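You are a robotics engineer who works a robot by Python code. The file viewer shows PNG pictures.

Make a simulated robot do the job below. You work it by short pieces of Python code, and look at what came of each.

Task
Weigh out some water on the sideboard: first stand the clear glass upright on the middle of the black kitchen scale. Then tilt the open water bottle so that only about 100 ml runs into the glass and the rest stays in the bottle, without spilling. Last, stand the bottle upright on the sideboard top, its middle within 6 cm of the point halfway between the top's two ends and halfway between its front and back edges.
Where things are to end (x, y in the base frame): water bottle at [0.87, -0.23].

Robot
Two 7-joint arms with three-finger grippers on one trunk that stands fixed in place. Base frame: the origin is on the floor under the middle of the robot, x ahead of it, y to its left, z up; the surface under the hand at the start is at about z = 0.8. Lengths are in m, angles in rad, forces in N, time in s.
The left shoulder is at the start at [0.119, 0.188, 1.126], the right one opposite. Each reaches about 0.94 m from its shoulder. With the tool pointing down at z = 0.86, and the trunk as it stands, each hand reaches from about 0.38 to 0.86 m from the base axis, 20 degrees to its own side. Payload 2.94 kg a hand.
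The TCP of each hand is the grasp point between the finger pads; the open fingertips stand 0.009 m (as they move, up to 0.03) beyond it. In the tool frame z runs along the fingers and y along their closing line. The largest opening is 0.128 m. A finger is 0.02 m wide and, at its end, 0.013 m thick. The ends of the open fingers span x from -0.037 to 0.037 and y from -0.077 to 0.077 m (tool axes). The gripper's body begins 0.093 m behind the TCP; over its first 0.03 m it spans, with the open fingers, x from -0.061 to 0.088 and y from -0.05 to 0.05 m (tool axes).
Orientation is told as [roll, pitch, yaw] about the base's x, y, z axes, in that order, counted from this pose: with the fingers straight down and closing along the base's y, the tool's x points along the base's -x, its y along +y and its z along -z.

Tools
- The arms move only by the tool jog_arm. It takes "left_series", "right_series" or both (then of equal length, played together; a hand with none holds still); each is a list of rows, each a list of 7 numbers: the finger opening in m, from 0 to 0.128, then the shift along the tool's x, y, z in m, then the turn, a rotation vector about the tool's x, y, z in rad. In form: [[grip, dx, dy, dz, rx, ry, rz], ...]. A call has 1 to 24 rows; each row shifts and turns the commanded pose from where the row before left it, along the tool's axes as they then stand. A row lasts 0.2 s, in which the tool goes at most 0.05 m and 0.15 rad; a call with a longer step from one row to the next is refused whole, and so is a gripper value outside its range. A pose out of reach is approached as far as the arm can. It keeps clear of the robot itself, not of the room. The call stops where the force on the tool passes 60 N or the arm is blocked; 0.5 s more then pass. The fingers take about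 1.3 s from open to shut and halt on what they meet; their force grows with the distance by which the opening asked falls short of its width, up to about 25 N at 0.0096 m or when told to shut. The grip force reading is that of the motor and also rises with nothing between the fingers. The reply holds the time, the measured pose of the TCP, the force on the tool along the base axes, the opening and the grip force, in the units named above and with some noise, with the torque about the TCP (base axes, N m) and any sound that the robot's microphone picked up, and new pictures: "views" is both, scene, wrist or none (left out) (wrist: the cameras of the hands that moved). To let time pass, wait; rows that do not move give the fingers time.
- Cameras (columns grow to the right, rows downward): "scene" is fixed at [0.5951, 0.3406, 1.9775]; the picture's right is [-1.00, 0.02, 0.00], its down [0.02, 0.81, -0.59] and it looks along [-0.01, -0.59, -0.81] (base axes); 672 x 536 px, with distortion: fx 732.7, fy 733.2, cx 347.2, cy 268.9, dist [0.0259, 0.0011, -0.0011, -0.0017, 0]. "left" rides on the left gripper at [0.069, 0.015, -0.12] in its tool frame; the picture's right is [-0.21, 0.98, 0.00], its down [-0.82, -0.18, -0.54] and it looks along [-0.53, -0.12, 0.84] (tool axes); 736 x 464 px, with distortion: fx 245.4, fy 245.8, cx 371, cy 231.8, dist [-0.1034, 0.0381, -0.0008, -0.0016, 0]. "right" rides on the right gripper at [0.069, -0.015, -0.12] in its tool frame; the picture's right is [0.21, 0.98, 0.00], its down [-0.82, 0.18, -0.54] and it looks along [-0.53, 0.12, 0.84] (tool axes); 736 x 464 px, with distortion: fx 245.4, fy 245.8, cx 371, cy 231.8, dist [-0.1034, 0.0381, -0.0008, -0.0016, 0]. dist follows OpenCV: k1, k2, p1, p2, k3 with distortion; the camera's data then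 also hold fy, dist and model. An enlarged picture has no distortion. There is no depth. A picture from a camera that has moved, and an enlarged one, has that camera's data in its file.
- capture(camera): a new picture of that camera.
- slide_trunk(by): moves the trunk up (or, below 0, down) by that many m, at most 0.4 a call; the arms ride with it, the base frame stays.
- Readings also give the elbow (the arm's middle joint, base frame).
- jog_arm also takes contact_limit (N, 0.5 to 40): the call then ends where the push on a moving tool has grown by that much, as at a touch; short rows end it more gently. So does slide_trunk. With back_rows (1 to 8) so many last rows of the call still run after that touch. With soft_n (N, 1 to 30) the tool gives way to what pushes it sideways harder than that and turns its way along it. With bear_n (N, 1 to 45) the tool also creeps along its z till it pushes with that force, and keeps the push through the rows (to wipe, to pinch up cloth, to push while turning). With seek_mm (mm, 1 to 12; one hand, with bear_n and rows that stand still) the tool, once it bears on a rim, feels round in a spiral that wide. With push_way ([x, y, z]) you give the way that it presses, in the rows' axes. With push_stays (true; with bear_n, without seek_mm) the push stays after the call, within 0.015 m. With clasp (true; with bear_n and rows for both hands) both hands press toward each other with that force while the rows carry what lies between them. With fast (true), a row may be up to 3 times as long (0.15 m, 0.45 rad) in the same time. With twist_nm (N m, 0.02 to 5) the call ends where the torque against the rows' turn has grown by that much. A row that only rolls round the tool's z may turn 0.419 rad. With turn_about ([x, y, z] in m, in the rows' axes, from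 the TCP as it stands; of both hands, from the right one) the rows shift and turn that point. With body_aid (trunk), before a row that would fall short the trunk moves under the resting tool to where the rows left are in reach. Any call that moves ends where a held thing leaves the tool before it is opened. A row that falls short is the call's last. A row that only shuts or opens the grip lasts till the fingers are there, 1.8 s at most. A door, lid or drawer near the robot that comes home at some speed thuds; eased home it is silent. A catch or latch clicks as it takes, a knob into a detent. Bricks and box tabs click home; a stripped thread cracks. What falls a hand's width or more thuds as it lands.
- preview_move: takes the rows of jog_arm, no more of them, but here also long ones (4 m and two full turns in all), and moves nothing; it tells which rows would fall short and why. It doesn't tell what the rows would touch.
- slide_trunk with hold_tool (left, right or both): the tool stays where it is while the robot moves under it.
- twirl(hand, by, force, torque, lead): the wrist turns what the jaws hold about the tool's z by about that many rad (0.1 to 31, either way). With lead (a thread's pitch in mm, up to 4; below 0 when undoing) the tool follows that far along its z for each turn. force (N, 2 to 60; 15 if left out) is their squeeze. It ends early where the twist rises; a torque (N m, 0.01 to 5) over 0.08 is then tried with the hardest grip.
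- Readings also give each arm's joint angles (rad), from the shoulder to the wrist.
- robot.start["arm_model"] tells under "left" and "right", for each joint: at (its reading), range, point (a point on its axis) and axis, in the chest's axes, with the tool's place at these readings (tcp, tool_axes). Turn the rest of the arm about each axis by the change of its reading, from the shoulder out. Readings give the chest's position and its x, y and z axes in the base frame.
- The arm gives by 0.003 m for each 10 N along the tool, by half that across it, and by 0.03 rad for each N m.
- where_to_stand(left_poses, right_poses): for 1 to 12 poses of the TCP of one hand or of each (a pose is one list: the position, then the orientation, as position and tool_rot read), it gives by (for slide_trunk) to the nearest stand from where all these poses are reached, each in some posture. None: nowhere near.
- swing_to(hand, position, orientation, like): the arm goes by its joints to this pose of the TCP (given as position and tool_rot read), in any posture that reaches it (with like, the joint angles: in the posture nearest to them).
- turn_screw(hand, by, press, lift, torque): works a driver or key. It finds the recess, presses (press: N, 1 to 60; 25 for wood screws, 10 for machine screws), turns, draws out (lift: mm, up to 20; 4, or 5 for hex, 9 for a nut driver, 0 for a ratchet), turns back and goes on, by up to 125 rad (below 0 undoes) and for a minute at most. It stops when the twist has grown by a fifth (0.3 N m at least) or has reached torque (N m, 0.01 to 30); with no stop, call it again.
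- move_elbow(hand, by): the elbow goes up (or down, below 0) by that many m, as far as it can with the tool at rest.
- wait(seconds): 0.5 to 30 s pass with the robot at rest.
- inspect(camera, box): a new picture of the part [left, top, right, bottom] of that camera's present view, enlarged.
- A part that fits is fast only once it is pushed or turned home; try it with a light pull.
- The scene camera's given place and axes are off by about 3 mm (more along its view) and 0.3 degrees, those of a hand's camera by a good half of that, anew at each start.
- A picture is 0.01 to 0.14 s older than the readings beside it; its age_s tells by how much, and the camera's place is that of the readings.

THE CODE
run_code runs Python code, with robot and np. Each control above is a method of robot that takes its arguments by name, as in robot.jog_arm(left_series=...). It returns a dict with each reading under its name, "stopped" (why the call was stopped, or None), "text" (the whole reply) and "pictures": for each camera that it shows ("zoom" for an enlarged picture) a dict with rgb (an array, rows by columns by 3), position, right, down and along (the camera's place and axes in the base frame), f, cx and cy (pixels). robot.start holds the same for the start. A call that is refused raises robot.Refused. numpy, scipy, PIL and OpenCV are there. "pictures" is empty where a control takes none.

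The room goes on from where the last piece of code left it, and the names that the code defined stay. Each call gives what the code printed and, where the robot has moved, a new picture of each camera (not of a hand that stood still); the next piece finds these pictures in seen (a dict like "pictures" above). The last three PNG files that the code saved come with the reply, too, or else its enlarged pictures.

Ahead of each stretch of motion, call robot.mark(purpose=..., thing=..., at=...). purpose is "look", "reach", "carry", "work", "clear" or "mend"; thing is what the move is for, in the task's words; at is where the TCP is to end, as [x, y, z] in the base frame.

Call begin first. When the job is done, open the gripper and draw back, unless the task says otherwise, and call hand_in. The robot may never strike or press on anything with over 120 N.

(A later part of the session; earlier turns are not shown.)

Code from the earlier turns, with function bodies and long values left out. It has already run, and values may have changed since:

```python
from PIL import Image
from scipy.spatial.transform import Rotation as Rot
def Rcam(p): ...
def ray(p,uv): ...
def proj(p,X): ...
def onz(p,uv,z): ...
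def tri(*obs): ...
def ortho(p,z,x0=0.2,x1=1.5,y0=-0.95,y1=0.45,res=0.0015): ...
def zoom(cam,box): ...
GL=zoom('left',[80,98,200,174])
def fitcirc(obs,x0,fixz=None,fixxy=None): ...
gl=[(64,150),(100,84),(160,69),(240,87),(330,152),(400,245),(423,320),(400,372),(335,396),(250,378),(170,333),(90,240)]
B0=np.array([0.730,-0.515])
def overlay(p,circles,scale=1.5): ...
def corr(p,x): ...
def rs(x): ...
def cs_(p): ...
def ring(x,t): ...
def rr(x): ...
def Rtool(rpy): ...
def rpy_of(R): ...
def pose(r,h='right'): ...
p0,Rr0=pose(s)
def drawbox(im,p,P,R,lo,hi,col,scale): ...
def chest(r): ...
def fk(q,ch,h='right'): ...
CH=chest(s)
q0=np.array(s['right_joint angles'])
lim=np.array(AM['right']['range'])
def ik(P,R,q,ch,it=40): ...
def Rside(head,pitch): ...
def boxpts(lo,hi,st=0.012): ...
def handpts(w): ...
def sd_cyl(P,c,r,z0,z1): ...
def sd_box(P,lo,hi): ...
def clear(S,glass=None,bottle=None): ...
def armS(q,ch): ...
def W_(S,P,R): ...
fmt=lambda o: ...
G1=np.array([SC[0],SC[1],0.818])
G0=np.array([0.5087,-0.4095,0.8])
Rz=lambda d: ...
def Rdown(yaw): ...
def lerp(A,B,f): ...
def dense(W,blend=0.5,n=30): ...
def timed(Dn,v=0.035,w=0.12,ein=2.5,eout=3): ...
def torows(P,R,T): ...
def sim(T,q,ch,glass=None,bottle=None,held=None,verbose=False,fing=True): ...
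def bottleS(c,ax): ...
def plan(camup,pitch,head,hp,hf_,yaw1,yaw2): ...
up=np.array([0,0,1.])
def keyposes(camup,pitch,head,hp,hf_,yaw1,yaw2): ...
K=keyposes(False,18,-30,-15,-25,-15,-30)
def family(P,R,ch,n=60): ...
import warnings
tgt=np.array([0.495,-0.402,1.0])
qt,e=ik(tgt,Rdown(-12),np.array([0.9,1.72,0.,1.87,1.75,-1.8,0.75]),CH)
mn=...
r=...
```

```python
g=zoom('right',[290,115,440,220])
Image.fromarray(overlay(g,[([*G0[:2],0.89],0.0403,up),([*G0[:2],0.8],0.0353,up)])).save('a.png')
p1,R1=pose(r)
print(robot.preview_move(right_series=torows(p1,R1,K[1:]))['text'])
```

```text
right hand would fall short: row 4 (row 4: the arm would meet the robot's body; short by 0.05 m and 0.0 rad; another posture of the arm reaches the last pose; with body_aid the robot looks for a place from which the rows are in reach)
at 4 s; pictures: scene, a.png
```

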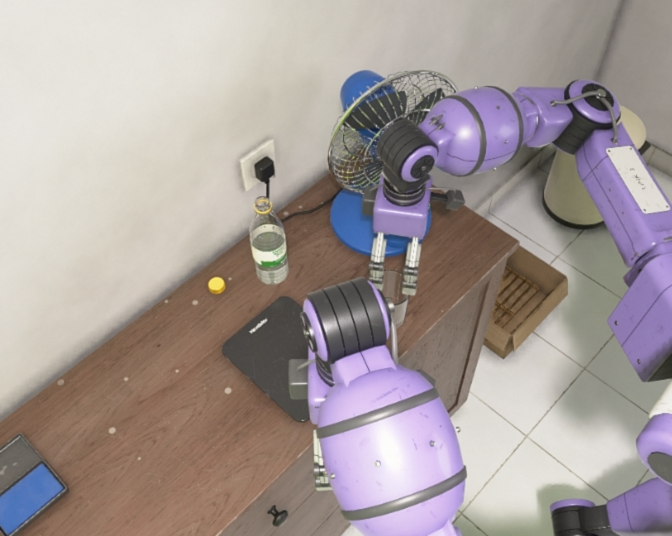

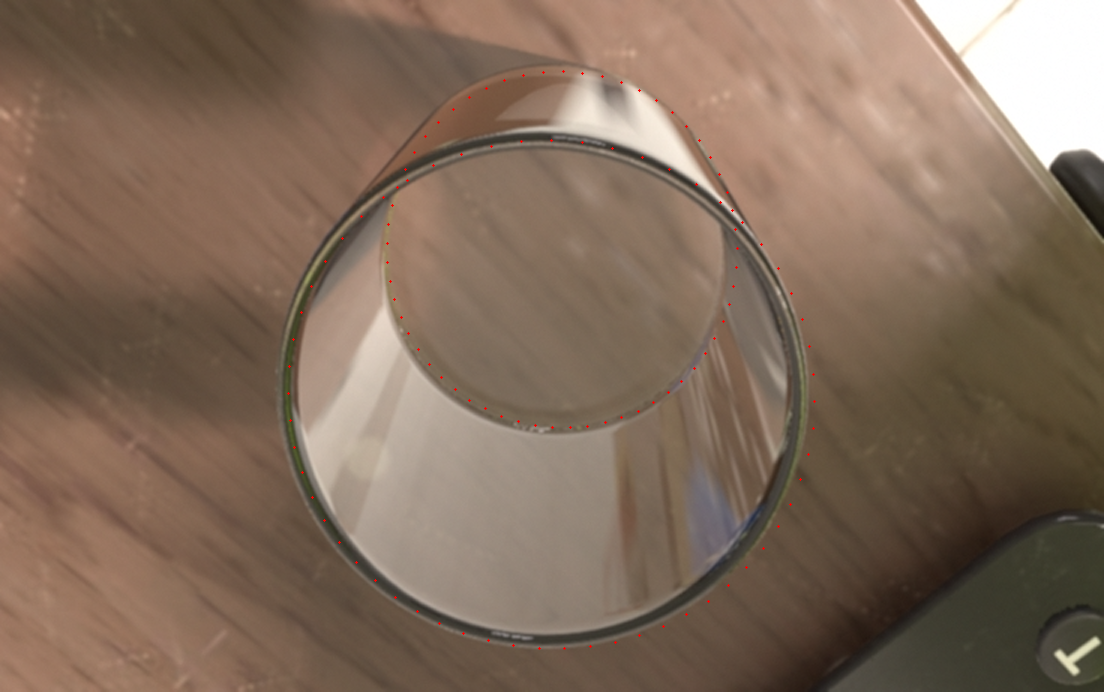

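```python
c,_=fitcirc([(g,[np.array(v)/1.5 for v in [(278,380),(330,232),(430,156),(550,131),(680,167),(775,270),(807,400),(770,528),(660,622),(540,649),(420,615),(320,520)]])],[0.5,-0.41,0.89,0.04],fixz=0.89);print(c)
G0=np.array([c[0],c[1],0.8])
FL=np.diag([-1.,-1,1]);PITCH=16;HEAD=-30
Rg0=Rdown(-15);Pg0=np.array([*G0[:2],0.885])-0.0019*Rg0[:,1]
Rg1=Rdown(-25);Pg1=np.array([*G1[:2],0.903])-0.0019*Rg1[:,1]
Rb=Rside(HEAD,PITCH)@FL;Pb=np.array([*B0,0.888])-0.009*Rb[:,2]
WA=[(p1,R1,.128),(Pg0+0.055*up,Rg0,.11),(Pg0,Rg0,.10)]
WB=[(Pg0,Rg0,.07),(Pg0+0.06*up,Rg0,.07),(Pg1+0.042*up,Rg1,.07),(Pg1+0.006*up,Rg1,.07)]
pre=(Pb-0.085*Rb[:,2]+0.01*up,Rb,.108)
mid=(np.array([0.635,-0.43,0.965]),lerp((Pg1,Rg1,0),pre,0.75)[1],.108)
WC=[(Pg1,Rg1,.108),(Pg1+0.06*up,lerp((Pg1,Rg1,0),pre,0.05)[1],.108),mid,pre,(Pb,Rb,.108)]
CH=chest(r);q=np.array(r['right_joint angles'])
TA=timed(dense(WA));TB=timed(dense(WB));TC=timed(dense(WC,[(0.4,0.3),0.5,0.5]))
q=sim(TA,q,CH,G0,B0);q=sim(TB,q,CH,None,B0);q=sim(TC,q,CH,G1,B0,verbose=True)
print(robot.preview_move(right_series=torows(p1,R1,WA[1:]+TB[2::2]+[WC[0]]+TC[2::2]+[WC[-1]]))['text'])
```

```text
[ 0.508  -0.4106  0.89    0.0406]
7 rows err 0.0001 dq 0.05 [ 0.68  1.63 -0.02  1.89  1.59 -1.62  0.77] elb [ 0.2  -0.55  1.11] fan 54 tab 65 scale 62 wall 225 left 241 glass 11 bottle 156
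11 rows err 0.0001 dq 0.22 [ 1.55  1.14 -0.54  1.36  1.28 -1.89  0.89] elb [ 0.38 -0.43  1.05] fan 55 tab 65 scale 65 wall 165 left 159 bottle 115
[ 0.6844 -0.3192  0.9097] [ 1.55  1.14 -0.54  1.37  1.28 -1.89  0.9 ] fan 89 tab 92 scale 74 wall 165 left 159 glass 15 bottle 103
[ 0.6844 -0.3192  0.9298] [ 1.57  1.15 -0.53  1.39  1.28 -1.91  0.91] fan 91 tab 112 scale 94 wall 168 left 153 glass 17 bottle 105
[ 0.6814 -0.326   0.9559] [ 1.57  1.2  -0.51  1.47  1.26 -1.91  0.94] fan 89 tab 135 scale 117 wall 174 left 144 glass 31 bottle 108
[ 0.6755 -0.3392  0.9621] [ 1.51  1.27 -0.49  1.59  1.22 -1.85  0.99] fan 82 tab 137 scale 119 wall 181 left 137 glass 30 bottle 101
[ 0.6693 -0.3531  0.9636] [ 1.43  1.34 -0.46  1.71  1.17 -1.77  1.03] fan 77 tab 136 scale 118 wall 183 left 135 glass 28 bottle 93
[ 0.663  -0.3671  0.9639] [ 1.34  1.41 -0.42  1.82  1.11 -1.69  1.08] fan 77 tab 133 scale 115 wall 177 left 137 glass 25 bottle 87
[ 0.6568 -0.3812  0.964 ] [ 1.24  1.48 -0.39  1.92  1.04 -1.59  1.14] fan 81 tab 130 scale 112 wall 171 left 144 glass 22 bottle 82
[ 0.6512 -0.3952  0.9635] [ 1.13  1.55 -0.36  2.    0.96 -1.49  1.21] fan 83 tab 127 scale 109 wall 165 left 156 glass 19 bottle 78
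[ 0.6464 -0.4093  0.962 ] [ 1.01  1.62 -0.33  2.07  0.84 -1.39  1.31] fan 71 tab 124 scale 106 wall 159 left 170 glass 16 bottle 76
[ 0.6428 -0.4233  0.959 ] [ 0.89  1.68 -0.31  2.12  0.7  -1.3   1.43] fan 59 tab 120 scale 102 wall 151 left 188 glass 16 bottle 74
[ 0.6413 -0.4374  0.9535] [ 0.78  1.71 -0.31  2.15  0.52 -1.24  1.56] fan 50 tab 113 scale 95 wall 143 left 214 glass 22 bottle 71
[ 0.6441 -0.4516  0.9427] [ 0.71  1.69 -0.32  2.15  0.31 -1.22  1.66] fan 45 tab 102 scale 84 wall 131 left 234 glass 16 bottle 66
[ 0.6584 -0.4698  0.925 ] [ 0.68  1.61 -0.36  2.08  0.09 -1.19  1.71] fan 49 tab 75 scale 66 wall 109 left 259 glass 21 bottle 53
[ 0.6823 -0.4874  0.9096] [ 0.72  1.52 -0.4   1.97 -0.   -1.13  1.7 ] fan 63 tab 54 scale 51 wall 79 left 276 glass 37 bottle 31
[ 0.7046 -0.5003  0.8989] [ 0.77  1.47 -0.43  1.87 -0.01 -1.06  1.66] fan 63 tab 44 scale 43 wall 54 left 286 glass 50 bottle 22
[ 0.718  -0.5081  0.8926] [ 0.81  1.44 -0.45  1.81 -0.02 -1.03  1.64] fan 62 tab 37 scale 40 wall 39 left 293 glass 58 bottle 21
[ 0.7225 -0.5107  0.8905] [ 0.82  1.43 -0.45  1.78 -0.02 -1.01  1.63] fan 60 tab 35 scale 38 wall 34 left 295 glass 61 bottle 21
17 rows err 0.0001 dq 0.22 [ 0.82  1.43 -0.45  1.78 -0.02 -1.01  1.63] elb [ 0.22 -0.53  1.03] fan 45 tab 35 scale 38 wall 34 left 135 glass 15 bottle 21
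every row is in reach
at 4 s; pictures: scene
```

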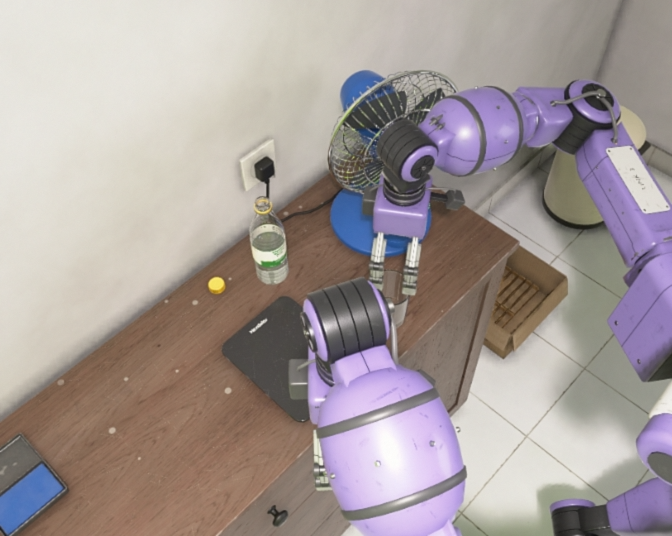

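```python
CMD=(tgt.copy(),Rdown(-12),0.128)
def brief(r):
    P,R=pose(r)
    print('t',r['t'],'stopped',r['stopped'],'pos',P,'err mm',np.round((P-CMD[0])*1000,1),'rot err',np.round(Rot.from_matrix(R@CMD[1].T).as_rotvec(),3),'\n  F',r['right_ft_force'],'T',r['right_wrist_torque'],'w',r['right_gripper_width'],'gf',r['right_grasp_force'],'q',r['right_joint angles'],'elb',r['right_elbow'],{k:v for k,v in r.items() if 'sound' in k or 'heard' in k})
def go(T,views='none',**kw):
    global CMD,r
    for i in range(0,len(T),24):
        part=T[i:i+24]
        r=robot.jog_arm(right_series=torows(CMD[0],CMD[1],part),views=views,**kw)
        CMD=part[-1];brief(r)
        if r['stopped']:
            print(r['text']);P,R=pose(r);CMD=(P,R,CMD[2]);return False
    return True
WA[0]=CMD
ok=go(timed(dense(WA))+[(Pg0,Rg0,0.069)])
print(r['text'])
```

```text
t 6.9 stopped None pos [ 0.5075 -0.4122  0.8845] err mm [-0.   0.2 -0.5] rot err [0.001 0.001 0.004] 
  F [0.3, -1.1, 0.5] T [0.02, -0.01, 0.0] w 0.0749 gf 14.1 q [0.689, 1.635, -0.028, 1.892, 1.6, -1.616, 0.768] elb [0.1959, -0.5486, 1.1102] {}
t: 6.9
left_position: [0.59, -0.0297, 1.1479]
left_tool_rot: [0.0, -0.001, 0.002]
left_ft_force: [-0.3, -0.3, -0.2]
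left_wrist_torque: [0.06, -0.02, 0.04]
left_gripper_width: 0.1279
left_grasp_force: 0.0
left_joint angles: [2.367, 0.763, -1.019, 1.377, -1.354, 2.011, -1.906]
left_elbow: [0.4618, 0.2445, 1.2385]
right_position: [0.5075, -0.4122, 0.8845]
right_tool_rot: [0.001, 0.001, -0.258]
right_ft_force: [0.3, -1.1, 0.5]
right_wrist_torque: [0.02, -0.01, 0.0]
right_gripper_width: 0.0749
right_grasp_force: 14.1
right_joint angles: [0.689, 1.635, -0.028, 1.892, 1.6, -1.616, 0.768]
right_elbow: [0.1959, -0.5486, 1.1102]
right joints allow a turn about the tool's z of: [2.094, -3.665]
trunk travel left (down, up): [-0.32, 0.227]
chest position: [0.0696, 0.0006, 1.1161]
chest axes: [[0.833, 0.0, -0.5533], [0.0, 1.0, 0.0], [0.5533, 0.0, 0.833]]
at 7 s; pictures: scene, right
```

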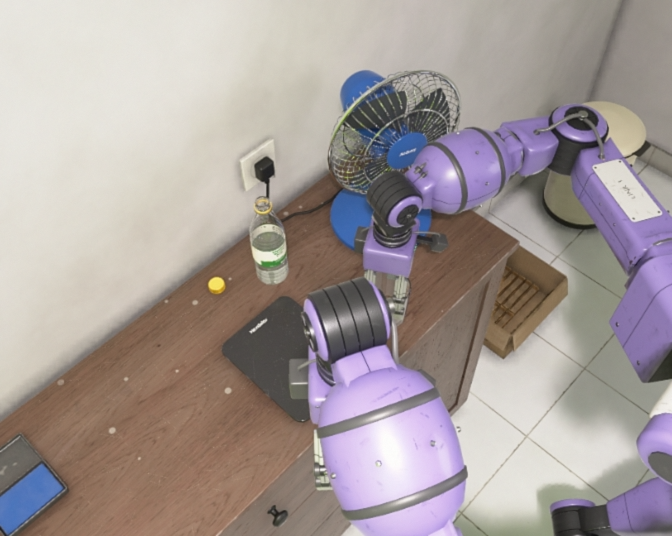

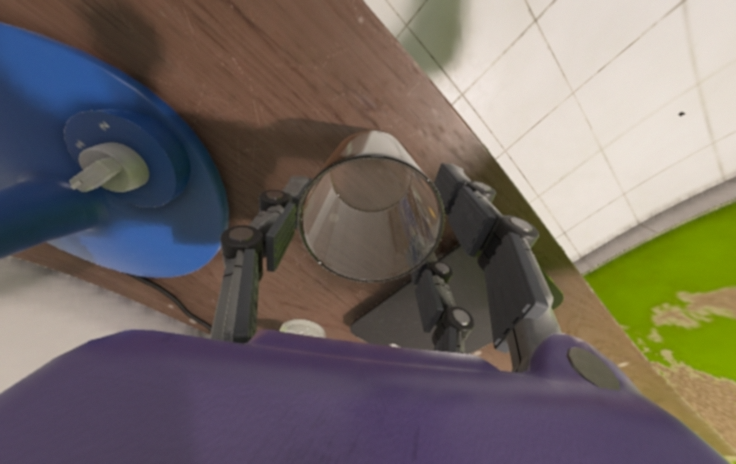

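```python
gA=zoom('right',[270,120,480,290])
robot.mark(purpose='carry',thing='clear glass',at=Pg1.tolist())
WB=[CMD,(Pg0+0.062*up,Rg0,.069),(Pg1+0.04*up,Rg1,.069),(Pg1+0.007*up,Rg1,.069)]
ok=go(timed(dense(WB,[(0.5,0.3),(0.4,0.6)]),v=0.032))
gB=zoom('right',[270,120,480,290])
l=zoom('left',[160,135,340,270])
Image.fromarray(np.hstack([gA['rgb'],gB['rgb']])).save('a.png')
Image.fromarray(overlay(l,[(G1+0.007*up,0.0353,up),(G1+0.097*up,0.0405,up)])).save('b.png')
```

```text
t 8.9 stopped stopped in row 8 (right hand): the held thing left the tool; the commanded pose is now the measured one pos [ 0.6164 -0.355   0.9429] err mm [-68.  -35.8  32.9] rot err [-0.001  0.005  0.069] 
  F [-0.1, -0.1, -0.3] T [0.01, -0.02, 0.02] w 0.0694 gf 0.1 q [1.504, 1.421, -0.613, 1.6, 1.538, -1.822, 0.906] elb [0.3217, -0.4936, 1.1009] {}
t: 8.9
left_position: [0.5895, -0.03, 1.1483]
left_tool_rot: [0.0, -0.001, 0.002]
left_ft_force: [-0.6, -0.6, 0.0]
left_wrist_torque: [0.02, -0.02, 0.01]
left_gripper_width: 0.1279
left_grasp_force: 0.0
left_joint angles: [2.368, 0.761, -1.018, 1.375, -1.354, 2.012, -1.906]
left_elbow: [0.4618, 0.2445, 1.2385]
right_position: [0.6164, -0.355, 0.9429]
right_tool_rot: [-0.003, 0.004, -0.367]
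right_ft_force: [-0.1, -0.1, -0.3]
right_wrist_torque: [0.01, -0.02, 0.02]
right_gripper_width: 0.0694
right_grasp_force: 0.1
right_joint angles: [1.504, 1.421, -0.613, 1.6, 1.538, -1.822, 0.906]
right_elbow: [0.3217, -0.4936, 1.1009]
right joints allow a turn about the tool's z of: [2.094, -3.84]
trunk travel left (down, up): [-0.319, 0.228]
chest position: [0.0698, -0.0009, 1.1153]
chest axes: [[0.8329, 0.0002, -0.5534], [-0.0001, 1.0, 0.0002], [0.5534, -0.0001, 0.8329]]
stopped in row 8 (right hand): the held thing left the tool; the commanded pose is now the measured one
at 9 s; pictures: scene, right, a.png, b.png
```

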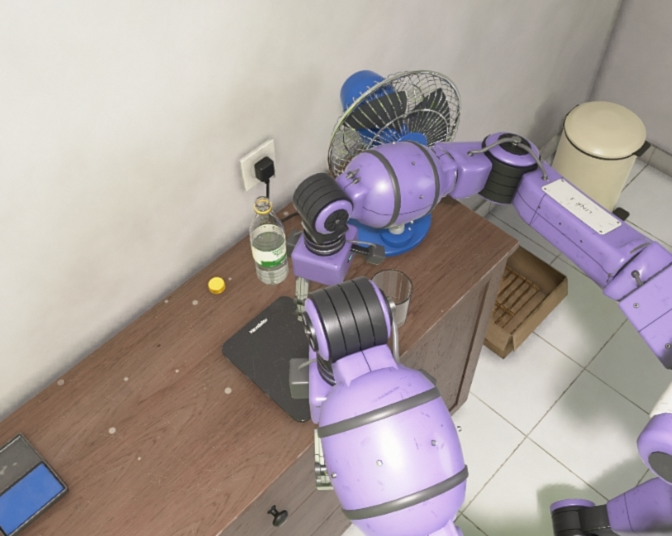

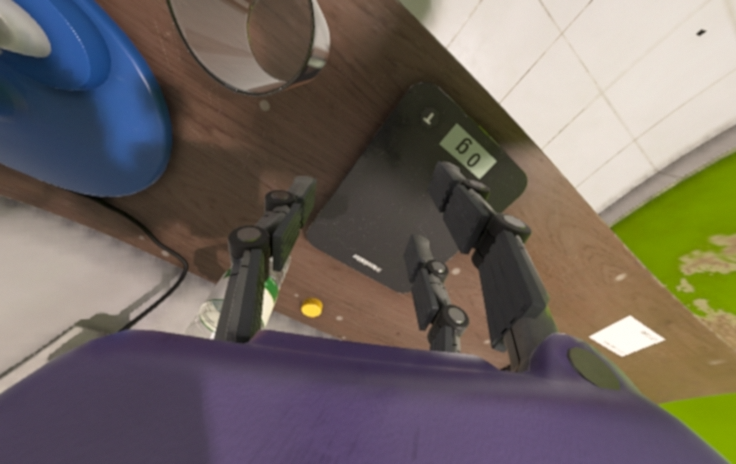

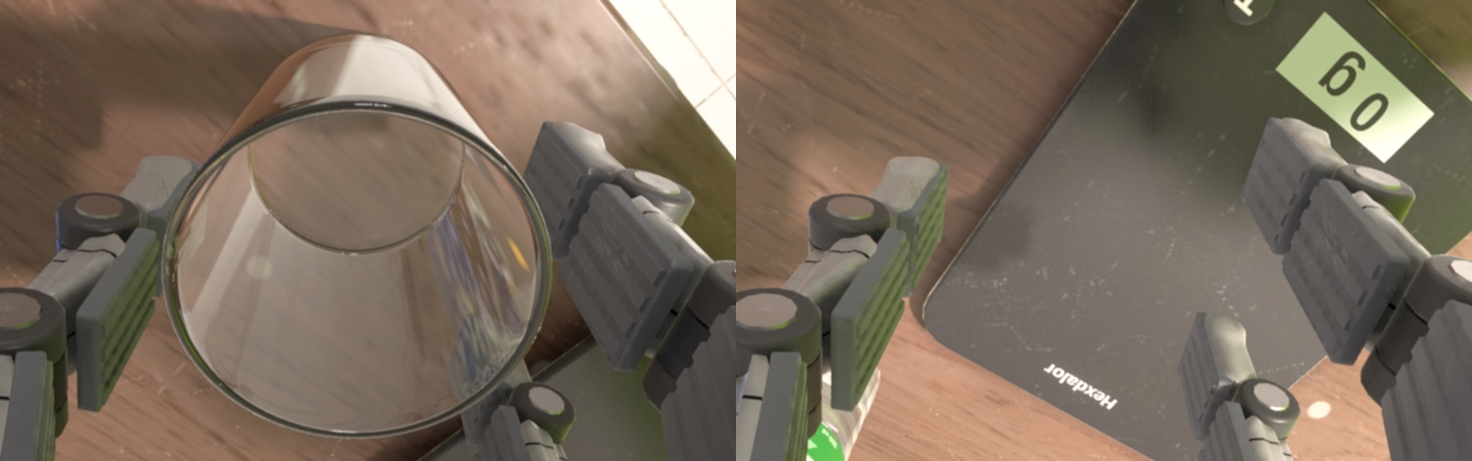

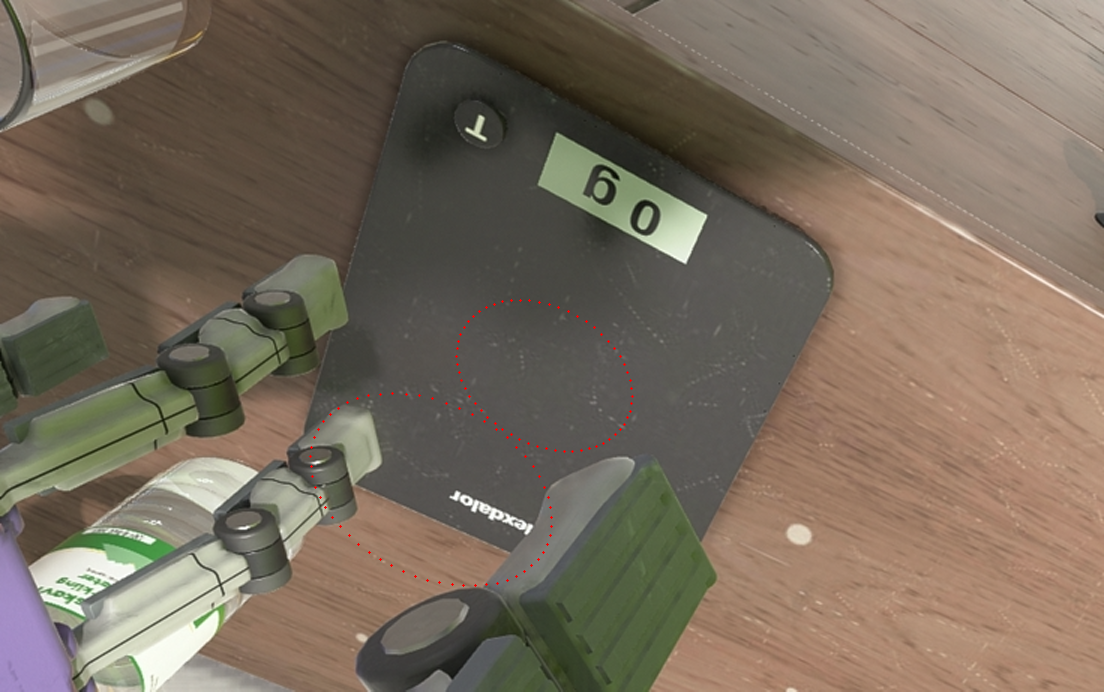

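```python
GL2=zoom('left',[80,98,200,174])
Image.fromarray(np.hstack([overlay(GL,[([*G0[:2],0.89],0.0403,up)],1),overlay(GL2,[([*G0[:2],0.89],0.0403,up)],1)])).save('a.png')
def ontoolplane(p,P,R,uv,ax,val):
    o,d=ray(p,uv);o=R.T@(o-P);d=R.T@d;return o+d*(val-o[ax])/d[ax]
PA,RA=np.array([0.5075,-0.4122,0.8845]),Rtool([0.001,0.001,-0.258]);PB_,RB_=pose(r)
print('A mid pad',[ontoolplane(gA,PA,RA,uv,0,x) for uv,x in[((95,320),.01),((97,408),-.01),((156,231),.01),((159,293),-.01)]])
print('B single',[ontoolplane(gB,PB_,RB_,(u-736,v),0,x) for (u,v),x in[((851,317),.01),((856,408),-.01),((909,232),.01),((911,292),-.01),((916,210),.01),((948,165),.01),((944,224),-.01)]])
print('B pair',[ontoolplane(gB,PB_,RB_,(u-736,v),0,x) for (u,v),x in[((1268,122),.037),((1242,187),.017),((1308,170),.037),((1278,250),.017),((1318,185),.037),((1284,262),.017),((1380,265),.037),((1340,362),.017)]])
c,_=fitcirc([(gA,[(162,260),(195,175),(270,115),(370,96),(470,120),(535,190),(552,270),(515,360),(430,421),(340,438),(250,415),(185,350)])],[0.5,-0.41,0.89,0.04],fixz=0.89);print(c,_,RA.T@(c[:3]-PA))
Image.fromarray(overlay(gA,[(c[:3],c[3],up)],2)).save('b.png')
g=zoom('right',[150,0,370,130]);Image.fromarray(overlay(g,[([*G0[:2],0.89],0.0403,up),([*G0[:2],0.8],0.0353,up)])).save('c.png')
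```

```text
A mid pad [array([ 0.01  , -0.0418, -0.044 ]), array([-0.01  , -0.0424, -0.0415]), array([ 0.01  , -0.0407, -0.0142]), array([-0.01  , -0.0415, -0.0048])]
B single [array([ 0.01  , -0.0405, -0.0412]), array([-0.01  , -0.0398, -0.0399]), array([ 0.01  , -0.0387, -0.0114]), array([-0.01  , -0.0393, -0.0019]), array([ 0.01  , -0.0395, -0.0017]), array([ 0.01  , -0.0379,  0.0248]), array([-0.01  , -0.0386,  0.0327])]
B pair [array([0.037 , 0.032 , 0.0208]), array([0.017 , 0.0353, 0.032 ]), array([ 0.037 ,  0.0328, -0.0082]), array([ 0.017 ,  0.0363, -0.0019]), array([ 0.037 ,  0.0325, -0.0156]), array([ 0.017 ,  0.0362, -0.0071]), array([ 0.037 ,  0.0326, -0.0445]), array([ 0.017 ,  0.037 , -0.0402])]
[ 0.5082 -0.4127  0.89    0.0415] 0.0014157713035918423 [-0.0008 -0.0003 -0.0055]
at 9 s; pictures: a.png, b.png, c.png
```

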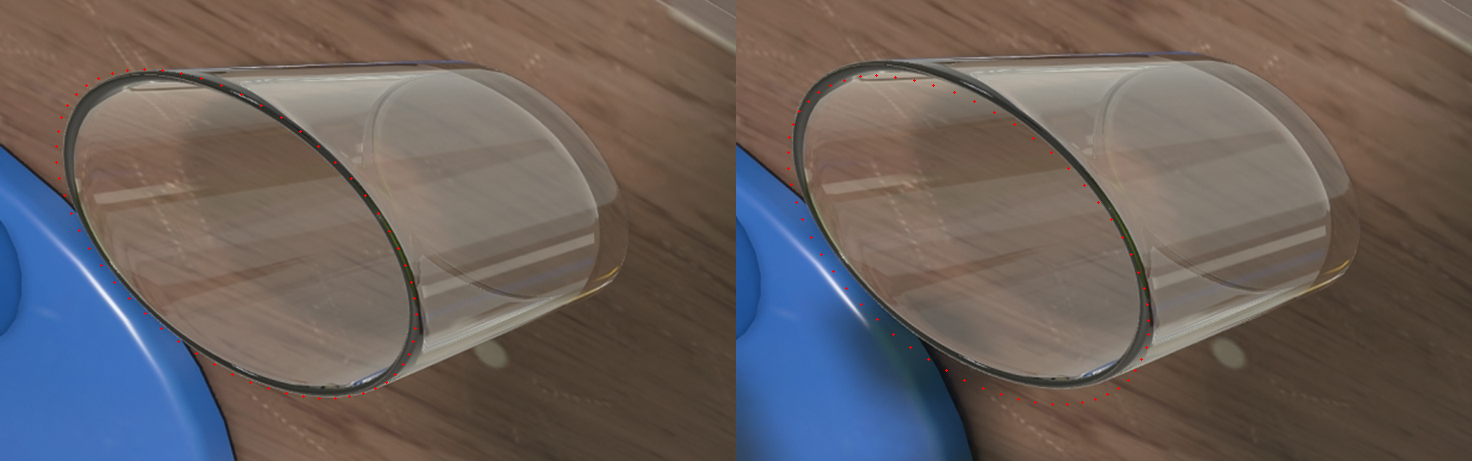

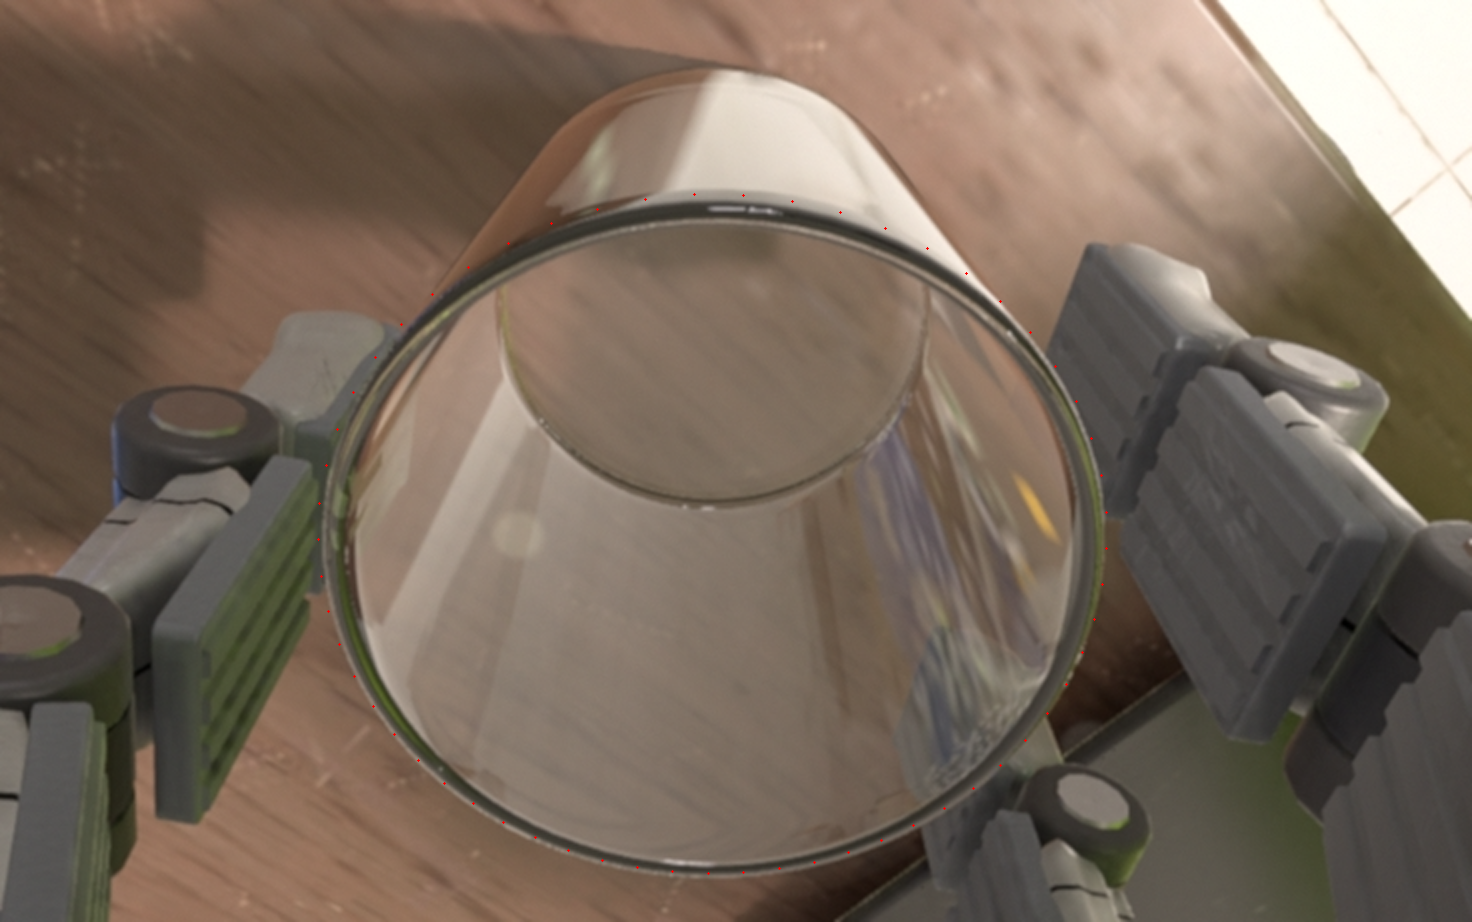

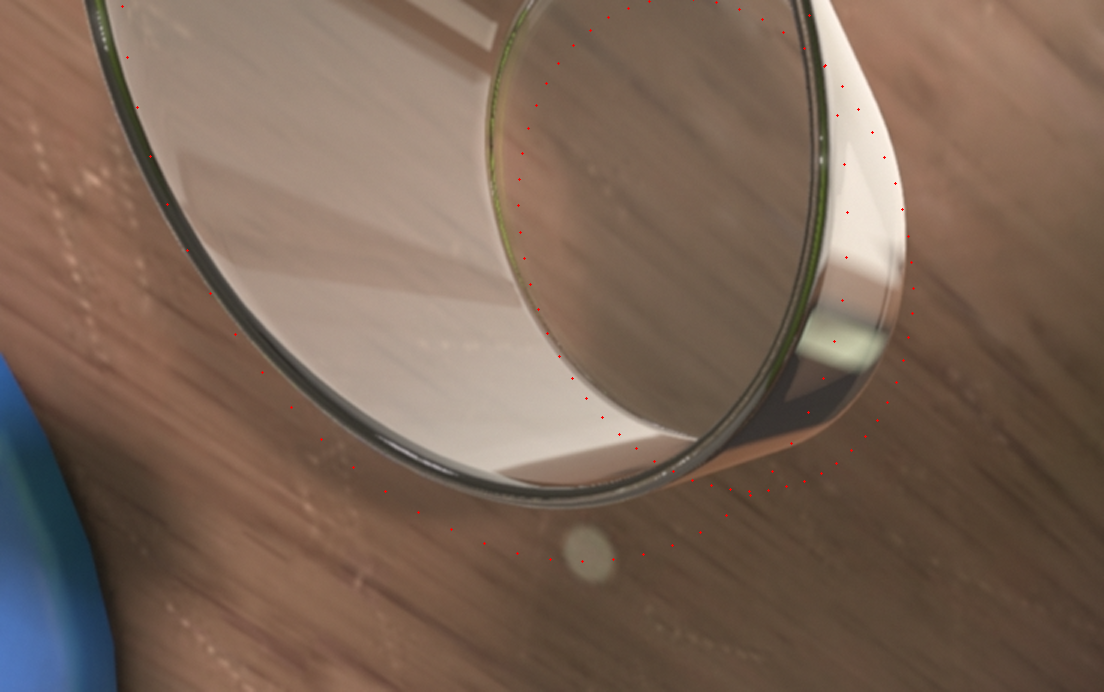

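```python
c1,_=fitcirc([(g,[np.array(v)/1.5 for v in [(85,5),(112,105),(170,230),(260,357),(380,457),(480,498),(560,509),(650,492),(740,430),(800,330),(830,170),(815,10)]])],[0.5,-0.41,0.89,0.04],fixz=0.89)
c2,_=fitcirc([(GL2,[(u-7,v-9) for u,v in gl])],[0.5,-0.41,0.89,0.04],fixz=0.89);print(c1,c2)
G0=np.array([*(c1[:2]+c2[:2])/2,0.8])
Pg0=np.array([*G0[:2],0.868])-0.0019*Rg0[:,1]
P,R=pose(r);CMD=(P,R,0.069)
W=[CMD,(Pg0+0.085*up,Rg0,.115),(Pg0,Rg0,.104)]
T=timed(dense(W,[(0.3,0.35)]));q=sim(T,np.array(r['right_joint angles']),chest(r),G0,B0,verbose=True)
```

```text
[ 0.5013 -0.4113  0.89    0.0409] [ 0.5049 -0.407   0.89    0.0399]
[ 0.6108 -0.3578  0.9434] [ 1.49  1.44 -0.61  1.62  1.55 -1.82  0.9 ] fan 63 tab 117 scale 99 wall 190 left 177 glass 53 bottle 124
[ 0.5939 -0.3661  0.9449] [ 1.44  1.5  -0.58  1.67  1.58 -1.79  0.89] fan 61 tab 120 scale 102 wall 196 left 185 glass 41 bottle 127
[ 0.5657 -0.38    0.9474] [ 1.35  1.6  -0.54  1.75  1.65 -1.74  0.87] fan 60 tab 125 scale 107 wall 206 left 200 glass 35 bottle 137
[ 0.5375 -0.3938  0.9499] [ 1.25  1.72 -0.5   1.83  1.73 -1.66  0.82] fan 64 tab 130 scale 113 wall 217 left 217 glass 41 bottle 152
[ 0.5104 -0.4072  0.9442] [ 1.13  1.87 -0.49  1.89  1.81 -1.52  0.76] fan 69 tab 128 scale 114 wall 227 left 237 glass 41 bottle 168
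[ 0.5026 -0.411   0.9152] [ 1.06  1.9  -0.53  1.92  1.81 -1.41  0.74] fan 67 tab 99 scale 90 wall 230 left 243 glass 21 bottle 169
[ 0.5026 -0.411   0.889 ] [ 1.04  1.88 -0.56  1.93  1.77 -1.37  0.75] fan 63 tab 71 scale 67 wall 230 left 247 glass 14 bottle 162
[ 0.5026 -0.411   0.8732] [ 1.02  1.86 -0.57  1.93  1.74 -1.34  0.76] fan 60 tab 55 scale 55 wall 230 left 250 glass 13 bottle 158
[ 0.5026 -0.411   0.868 ] [ 1.01  1.85 -0.58  1.93  1.73 -1.33  0.76] fan 59 tab 49 scale 51 wall 230 left 251 glass 12 bottle 156
9 rows err 0.0001 dq 0.15 [ 1.01  1.85 -0.58  1.93  1.73 -1.33  0.76] elb [ 0.2  -0.54  1.18] fan 59 tab 49 scale 51 wall 190 left 177 glass 12 bottle 124
at 9 s; pictures: none, as the robot has not moved
```

```python
G0=np.array([0.5035,-0.4095,0.8]);Pg0=np.array([*G0[:2],0.868])-0.0019*Rg0[:,1]
robot.mark(purpose='mend',thing='clear glass',at=Pg0.tolist())
T=timed(dense([CMD,(Pg0+0.085*up,Rg0,.115),(Pg0,Rg0,.104)],[(0.3,0.35)]))
T=[(p,R,0.11) for p,R,_ in T]
ok=go(T+[(Pg0,Rg0,0.055)])
gA=zoom('right',[250,120,500,330]);l=zoom('left',[30,70,220,200])
```

```text
t 11.9 stopped None pos [ 0.5021 -0.4104  0.8702] err mm [-0.9  0.9  2.2] rot err [-0.001 -0.003 -0.002] 
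  F [0.3, -0.2, 1.2] T [-0.03, -0.04, -0.02] w 0.0725 gf 24.8 q [1.002, 1.854, -0.559, 1.932, 1.731, -1.333, 0.764] elb [0.1967, -0.5398, 1.1804] {}
at 12 s; pictures: scene, right, 040_zoom.png, 041_zoom.png
```

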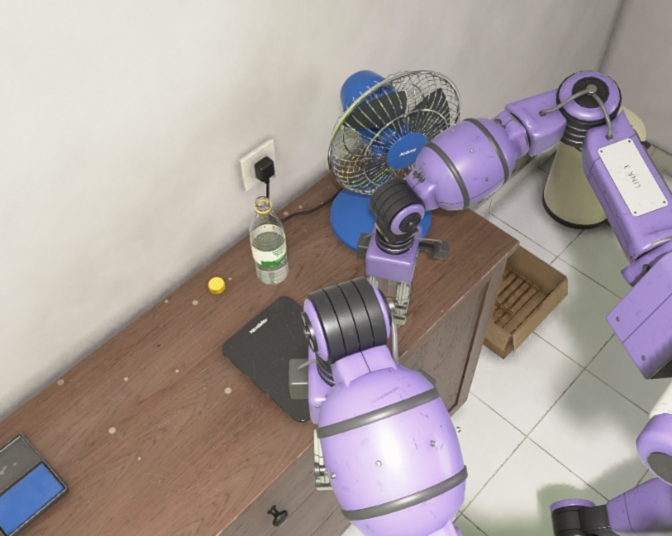

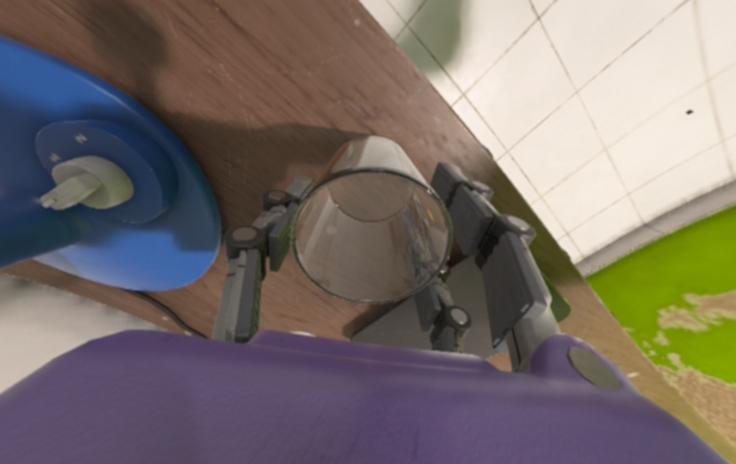

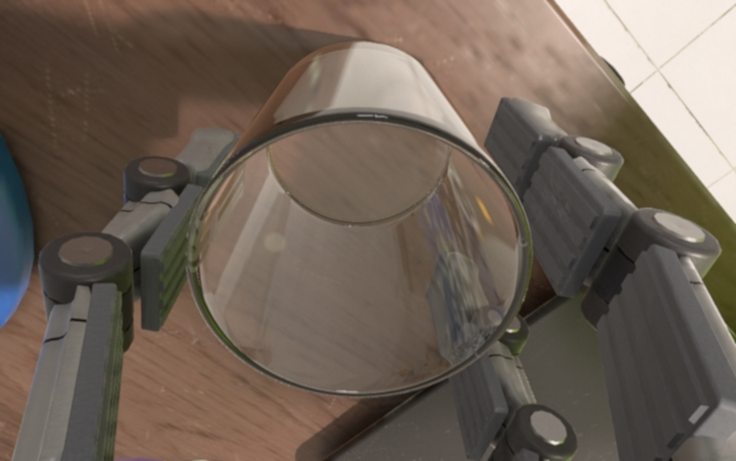

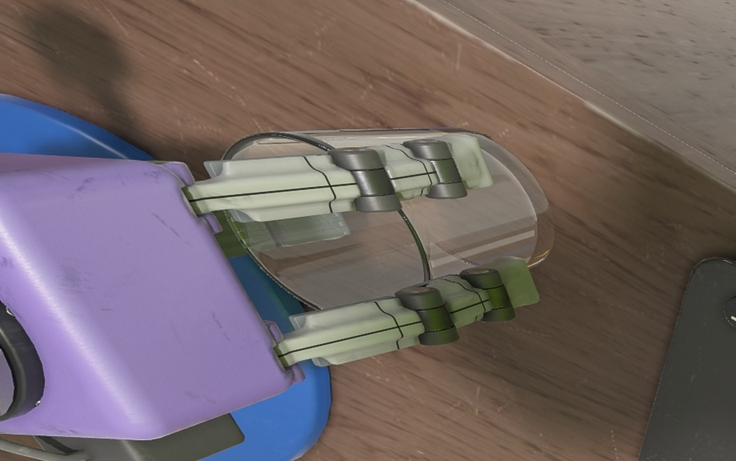

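```python
Pg1=np.array([*G1[:2],0.888])-0.0019*Rg1[:,1]
robot.mark(purpose='carry',thing='clear glass',at=Pg1.tolist())
ok=go(timed(dense([CMD,(Pg0+0.035*up,Rg0,.055)]),v=0.014,ein=2,eout=1))
gB=zoom('right',[250,120,500,330]);l2=zoom('left',[30,70,220,200])
Image.fromarray(np.vstack([np.hstack([gA['rgb'],gB['rgb']]),np.hstack([l['rgb'],l2['rgb']])])).save('a.png')
```

```text
t 13.3 stopped None pos [ 0.5028 -0.411   0.9051] err mm [-0.2  0.3  2.1] rot err [-0.001 -0.003 -0.   ] 
  F [0.3, 0.4, -2.7] T [-0.01, -0.04, -0.05] w 0.0725 gf 24.4 q [1.031, 1.894, -0.522, 1.927, 1.791, -1.388, 0.747] elb [0.192, -0.5363, 1.196] {}
at 13 s; pictures: scene, right, a.png
```

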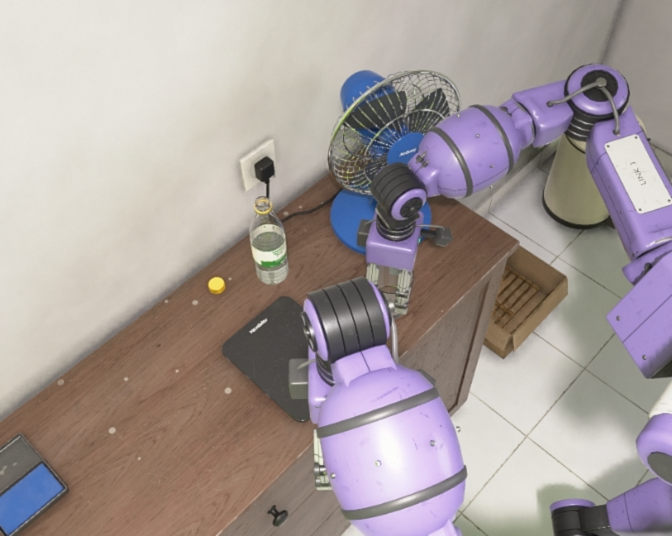

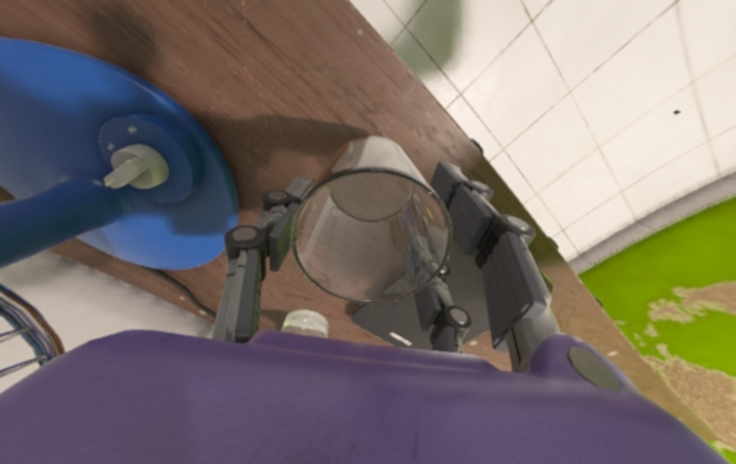

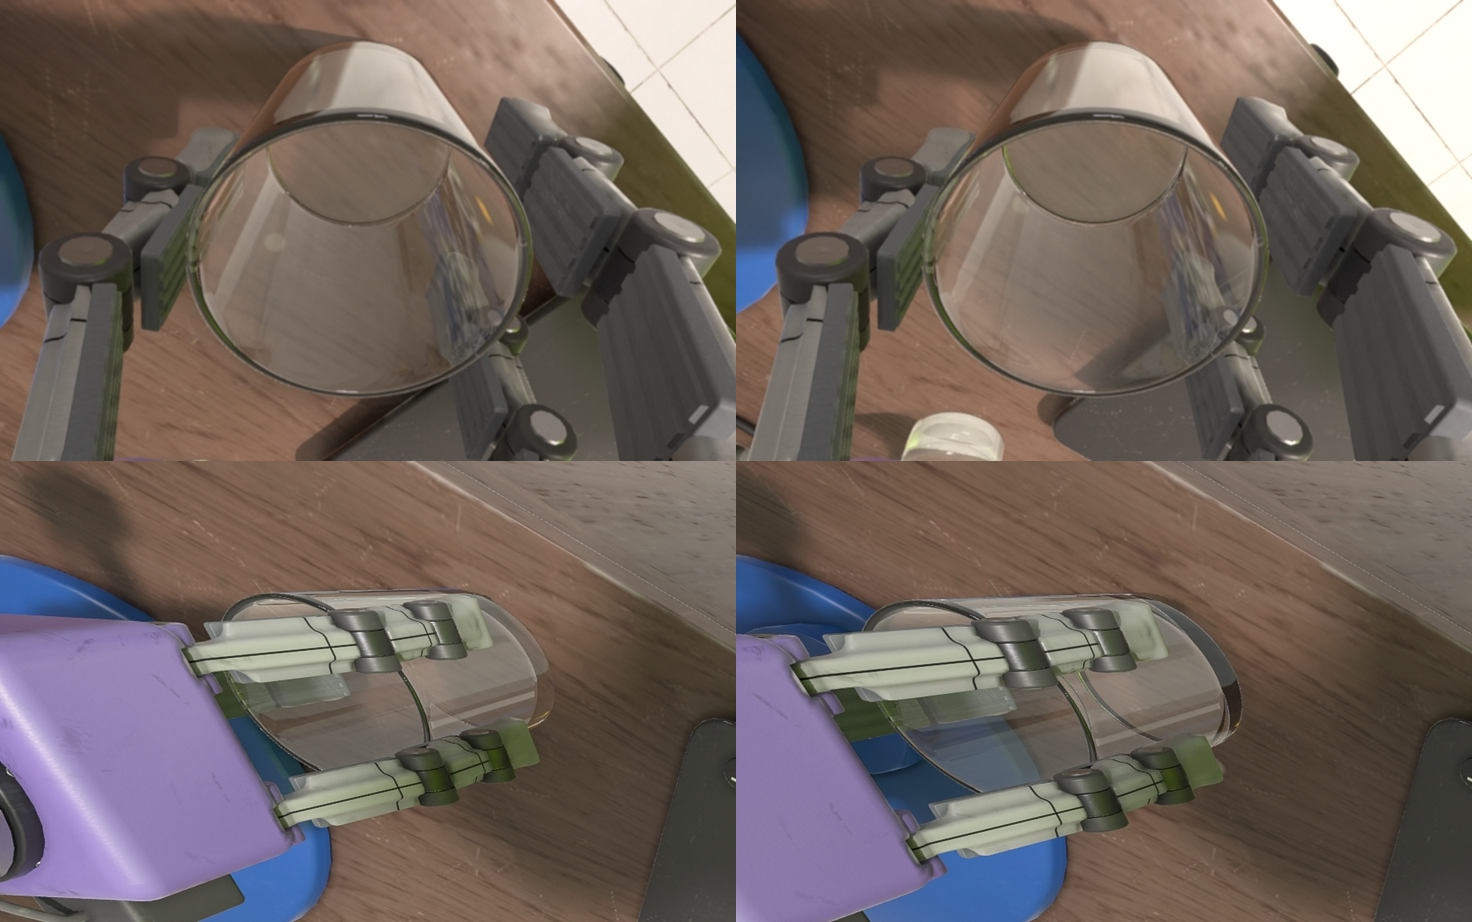

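```python
CMD=(CMD[0]+[-0.0004,0.0005,0.0022],Rot.from_rotvec([-0.001,-0.003,0]).as_matrix()@CMD[1],.055)
WB=[CMD,(np.array([0.53,-0.397,0.928]),lerp(CMD,(Pg1,Rg1,0),0.15)[1],.055),(Pg1+0.04*up,Rg1,.055),(Pg1+0.006*up,Rg1,.055)]
TB=[(p,R,.055) for p,R,_ in timed(dense(WB,[(0.6,0.2),(0.4,0.7)]),v=0.026)]
q=sim(TB,np.array(r['right_joint angles']),chest(r),None,B0,verbose=True)
pv=robot.preview_move(right_series=torows(CMD[0],CMD[1],TB[1::3]+[TB[-1]]+TC[2::3]+K[6:]))['text'];print(pv)
if pv.startswith('every'):
    ok=go(TB)
    gB=zoom('right',[250,120,500,330]);l=zoom('left',[160,135,340,270])
    Image.fromarray(np.hstack([gA['rgb'],gB['rgb']])).save('a.png')
    Image.fromarray(overlay(l,[(G1+0.006*up,0.0353,up),(G1+0.096*up,0.0405,up)])).save('b.png')
```

```text
[ 0.5061 -0.4091  0.9081] [ 1.04  1.88 -0.51  1.92  1.79 -1.41  0.75] fan 66 tab 80 scale 85 wall 229 left 241 bottle 165
[ 0.5168 -0.4036  0.9168] [ 1.09  1.82 -0.49  1.89  1.76 -1.49  0.78] fan 64 tab 88 scale 85 wall 225 left 232 bottle 160
[ 0.5373 -0.3933  0.9255] [ 1.17  1.71 -0.47  1.84  1.7  -1.61  0.82] fan 61 tab 97 scale 84 wall 218 left 217 bottle 148
[ 0.5592 -0.3823  0.928 ] [ 1.25  1.61 -0.49  1.78  1.63 -1.69  0.86] fan 60 tab 99 scale 82 wall 210 left 203 bottle 137
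[ 0.5812 -0.3712  0.928 ] [ 1.33  1.52 -0.52  1.72  1.58 -1.75  0.88] fan 59 tab 99 scale 82 wall 202 left 190 bottle 128
[ 0.6032 -0.3601  0.928 ] [ 1.41  1.45 -0.55  1.65  1.53 -1.79  0.9 ] fan 62 tab 99 scale 81 wall 194 left 179 bottle 123
[ 0.6253 -0.349   0.928 ] [ 1.47  1.37 -0.58  1.58  1.49 -1.82  0.91] fan 66 tab 99 scale 81 wall 186 left 171 bottle 121
[ 0.6473 -0.3379  0.9268] [ 1.53  1.31 -0.61  1.5   1.44 -1.84  0.92] fan 72 tab 98 scale 80 wall 178 left 164 bottle 120
[ 0.6688 -0.3271  0.9221] [ 1.58  1.24 -0.64  1.42  1.4  -1.85  0.91] fan 80 tab 94 scale 76 wall 170 left 161 bottle 119
[ 0.6832 -0.3198  0.9103] [ 1.6   1.2  -0.66  1.37  1.37 -1.83  0.91] fan 85 tab 82 scale 64 wall 165 left 161 bottle 119
[ 0.6844 -0.3192  0.8981] [ 1.58  1.19 -0.67  1.37  1.36 -1.81  0.91] fan 85 tab 70 scale 52 wall 165 left 162 bottle 120
[ 0.6844 -0.3192  0.894 ] [ 1.58  1.19 -0.67  1.37  1.36 -1.8   0.91] fan 85 tab 66 scale 48 wall 165 left 163 bottle 120
12 rows err 0.0001 dq 0.12 [ 1.58  1.19 -0.67  1.37  1.36 -1.8   0.91] elb [ 0.38 -0.44  1.06] fan 59 tab 66 scale 48 wall 165 left 161 bottle 119
every row is in reach
t 16.1 stopped None pos [ 0.6854 -0.3196  0.8923] err mm [ 1.  -0.4 -1.7] rot err [-0.001  0.    -0.002] 
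  F [-0.5, 0.6, -1.9] T [0.0, 0.02, 0.01] w 0.0725 gf 24.8 q [1.581, 1.19, -0.686, 1.363, 1.365, -1.791, 0.911] elb [0.3796, -0.4413, 1.0643] {}
at 16 s; pictures: scene, right, a.png, b.png
```

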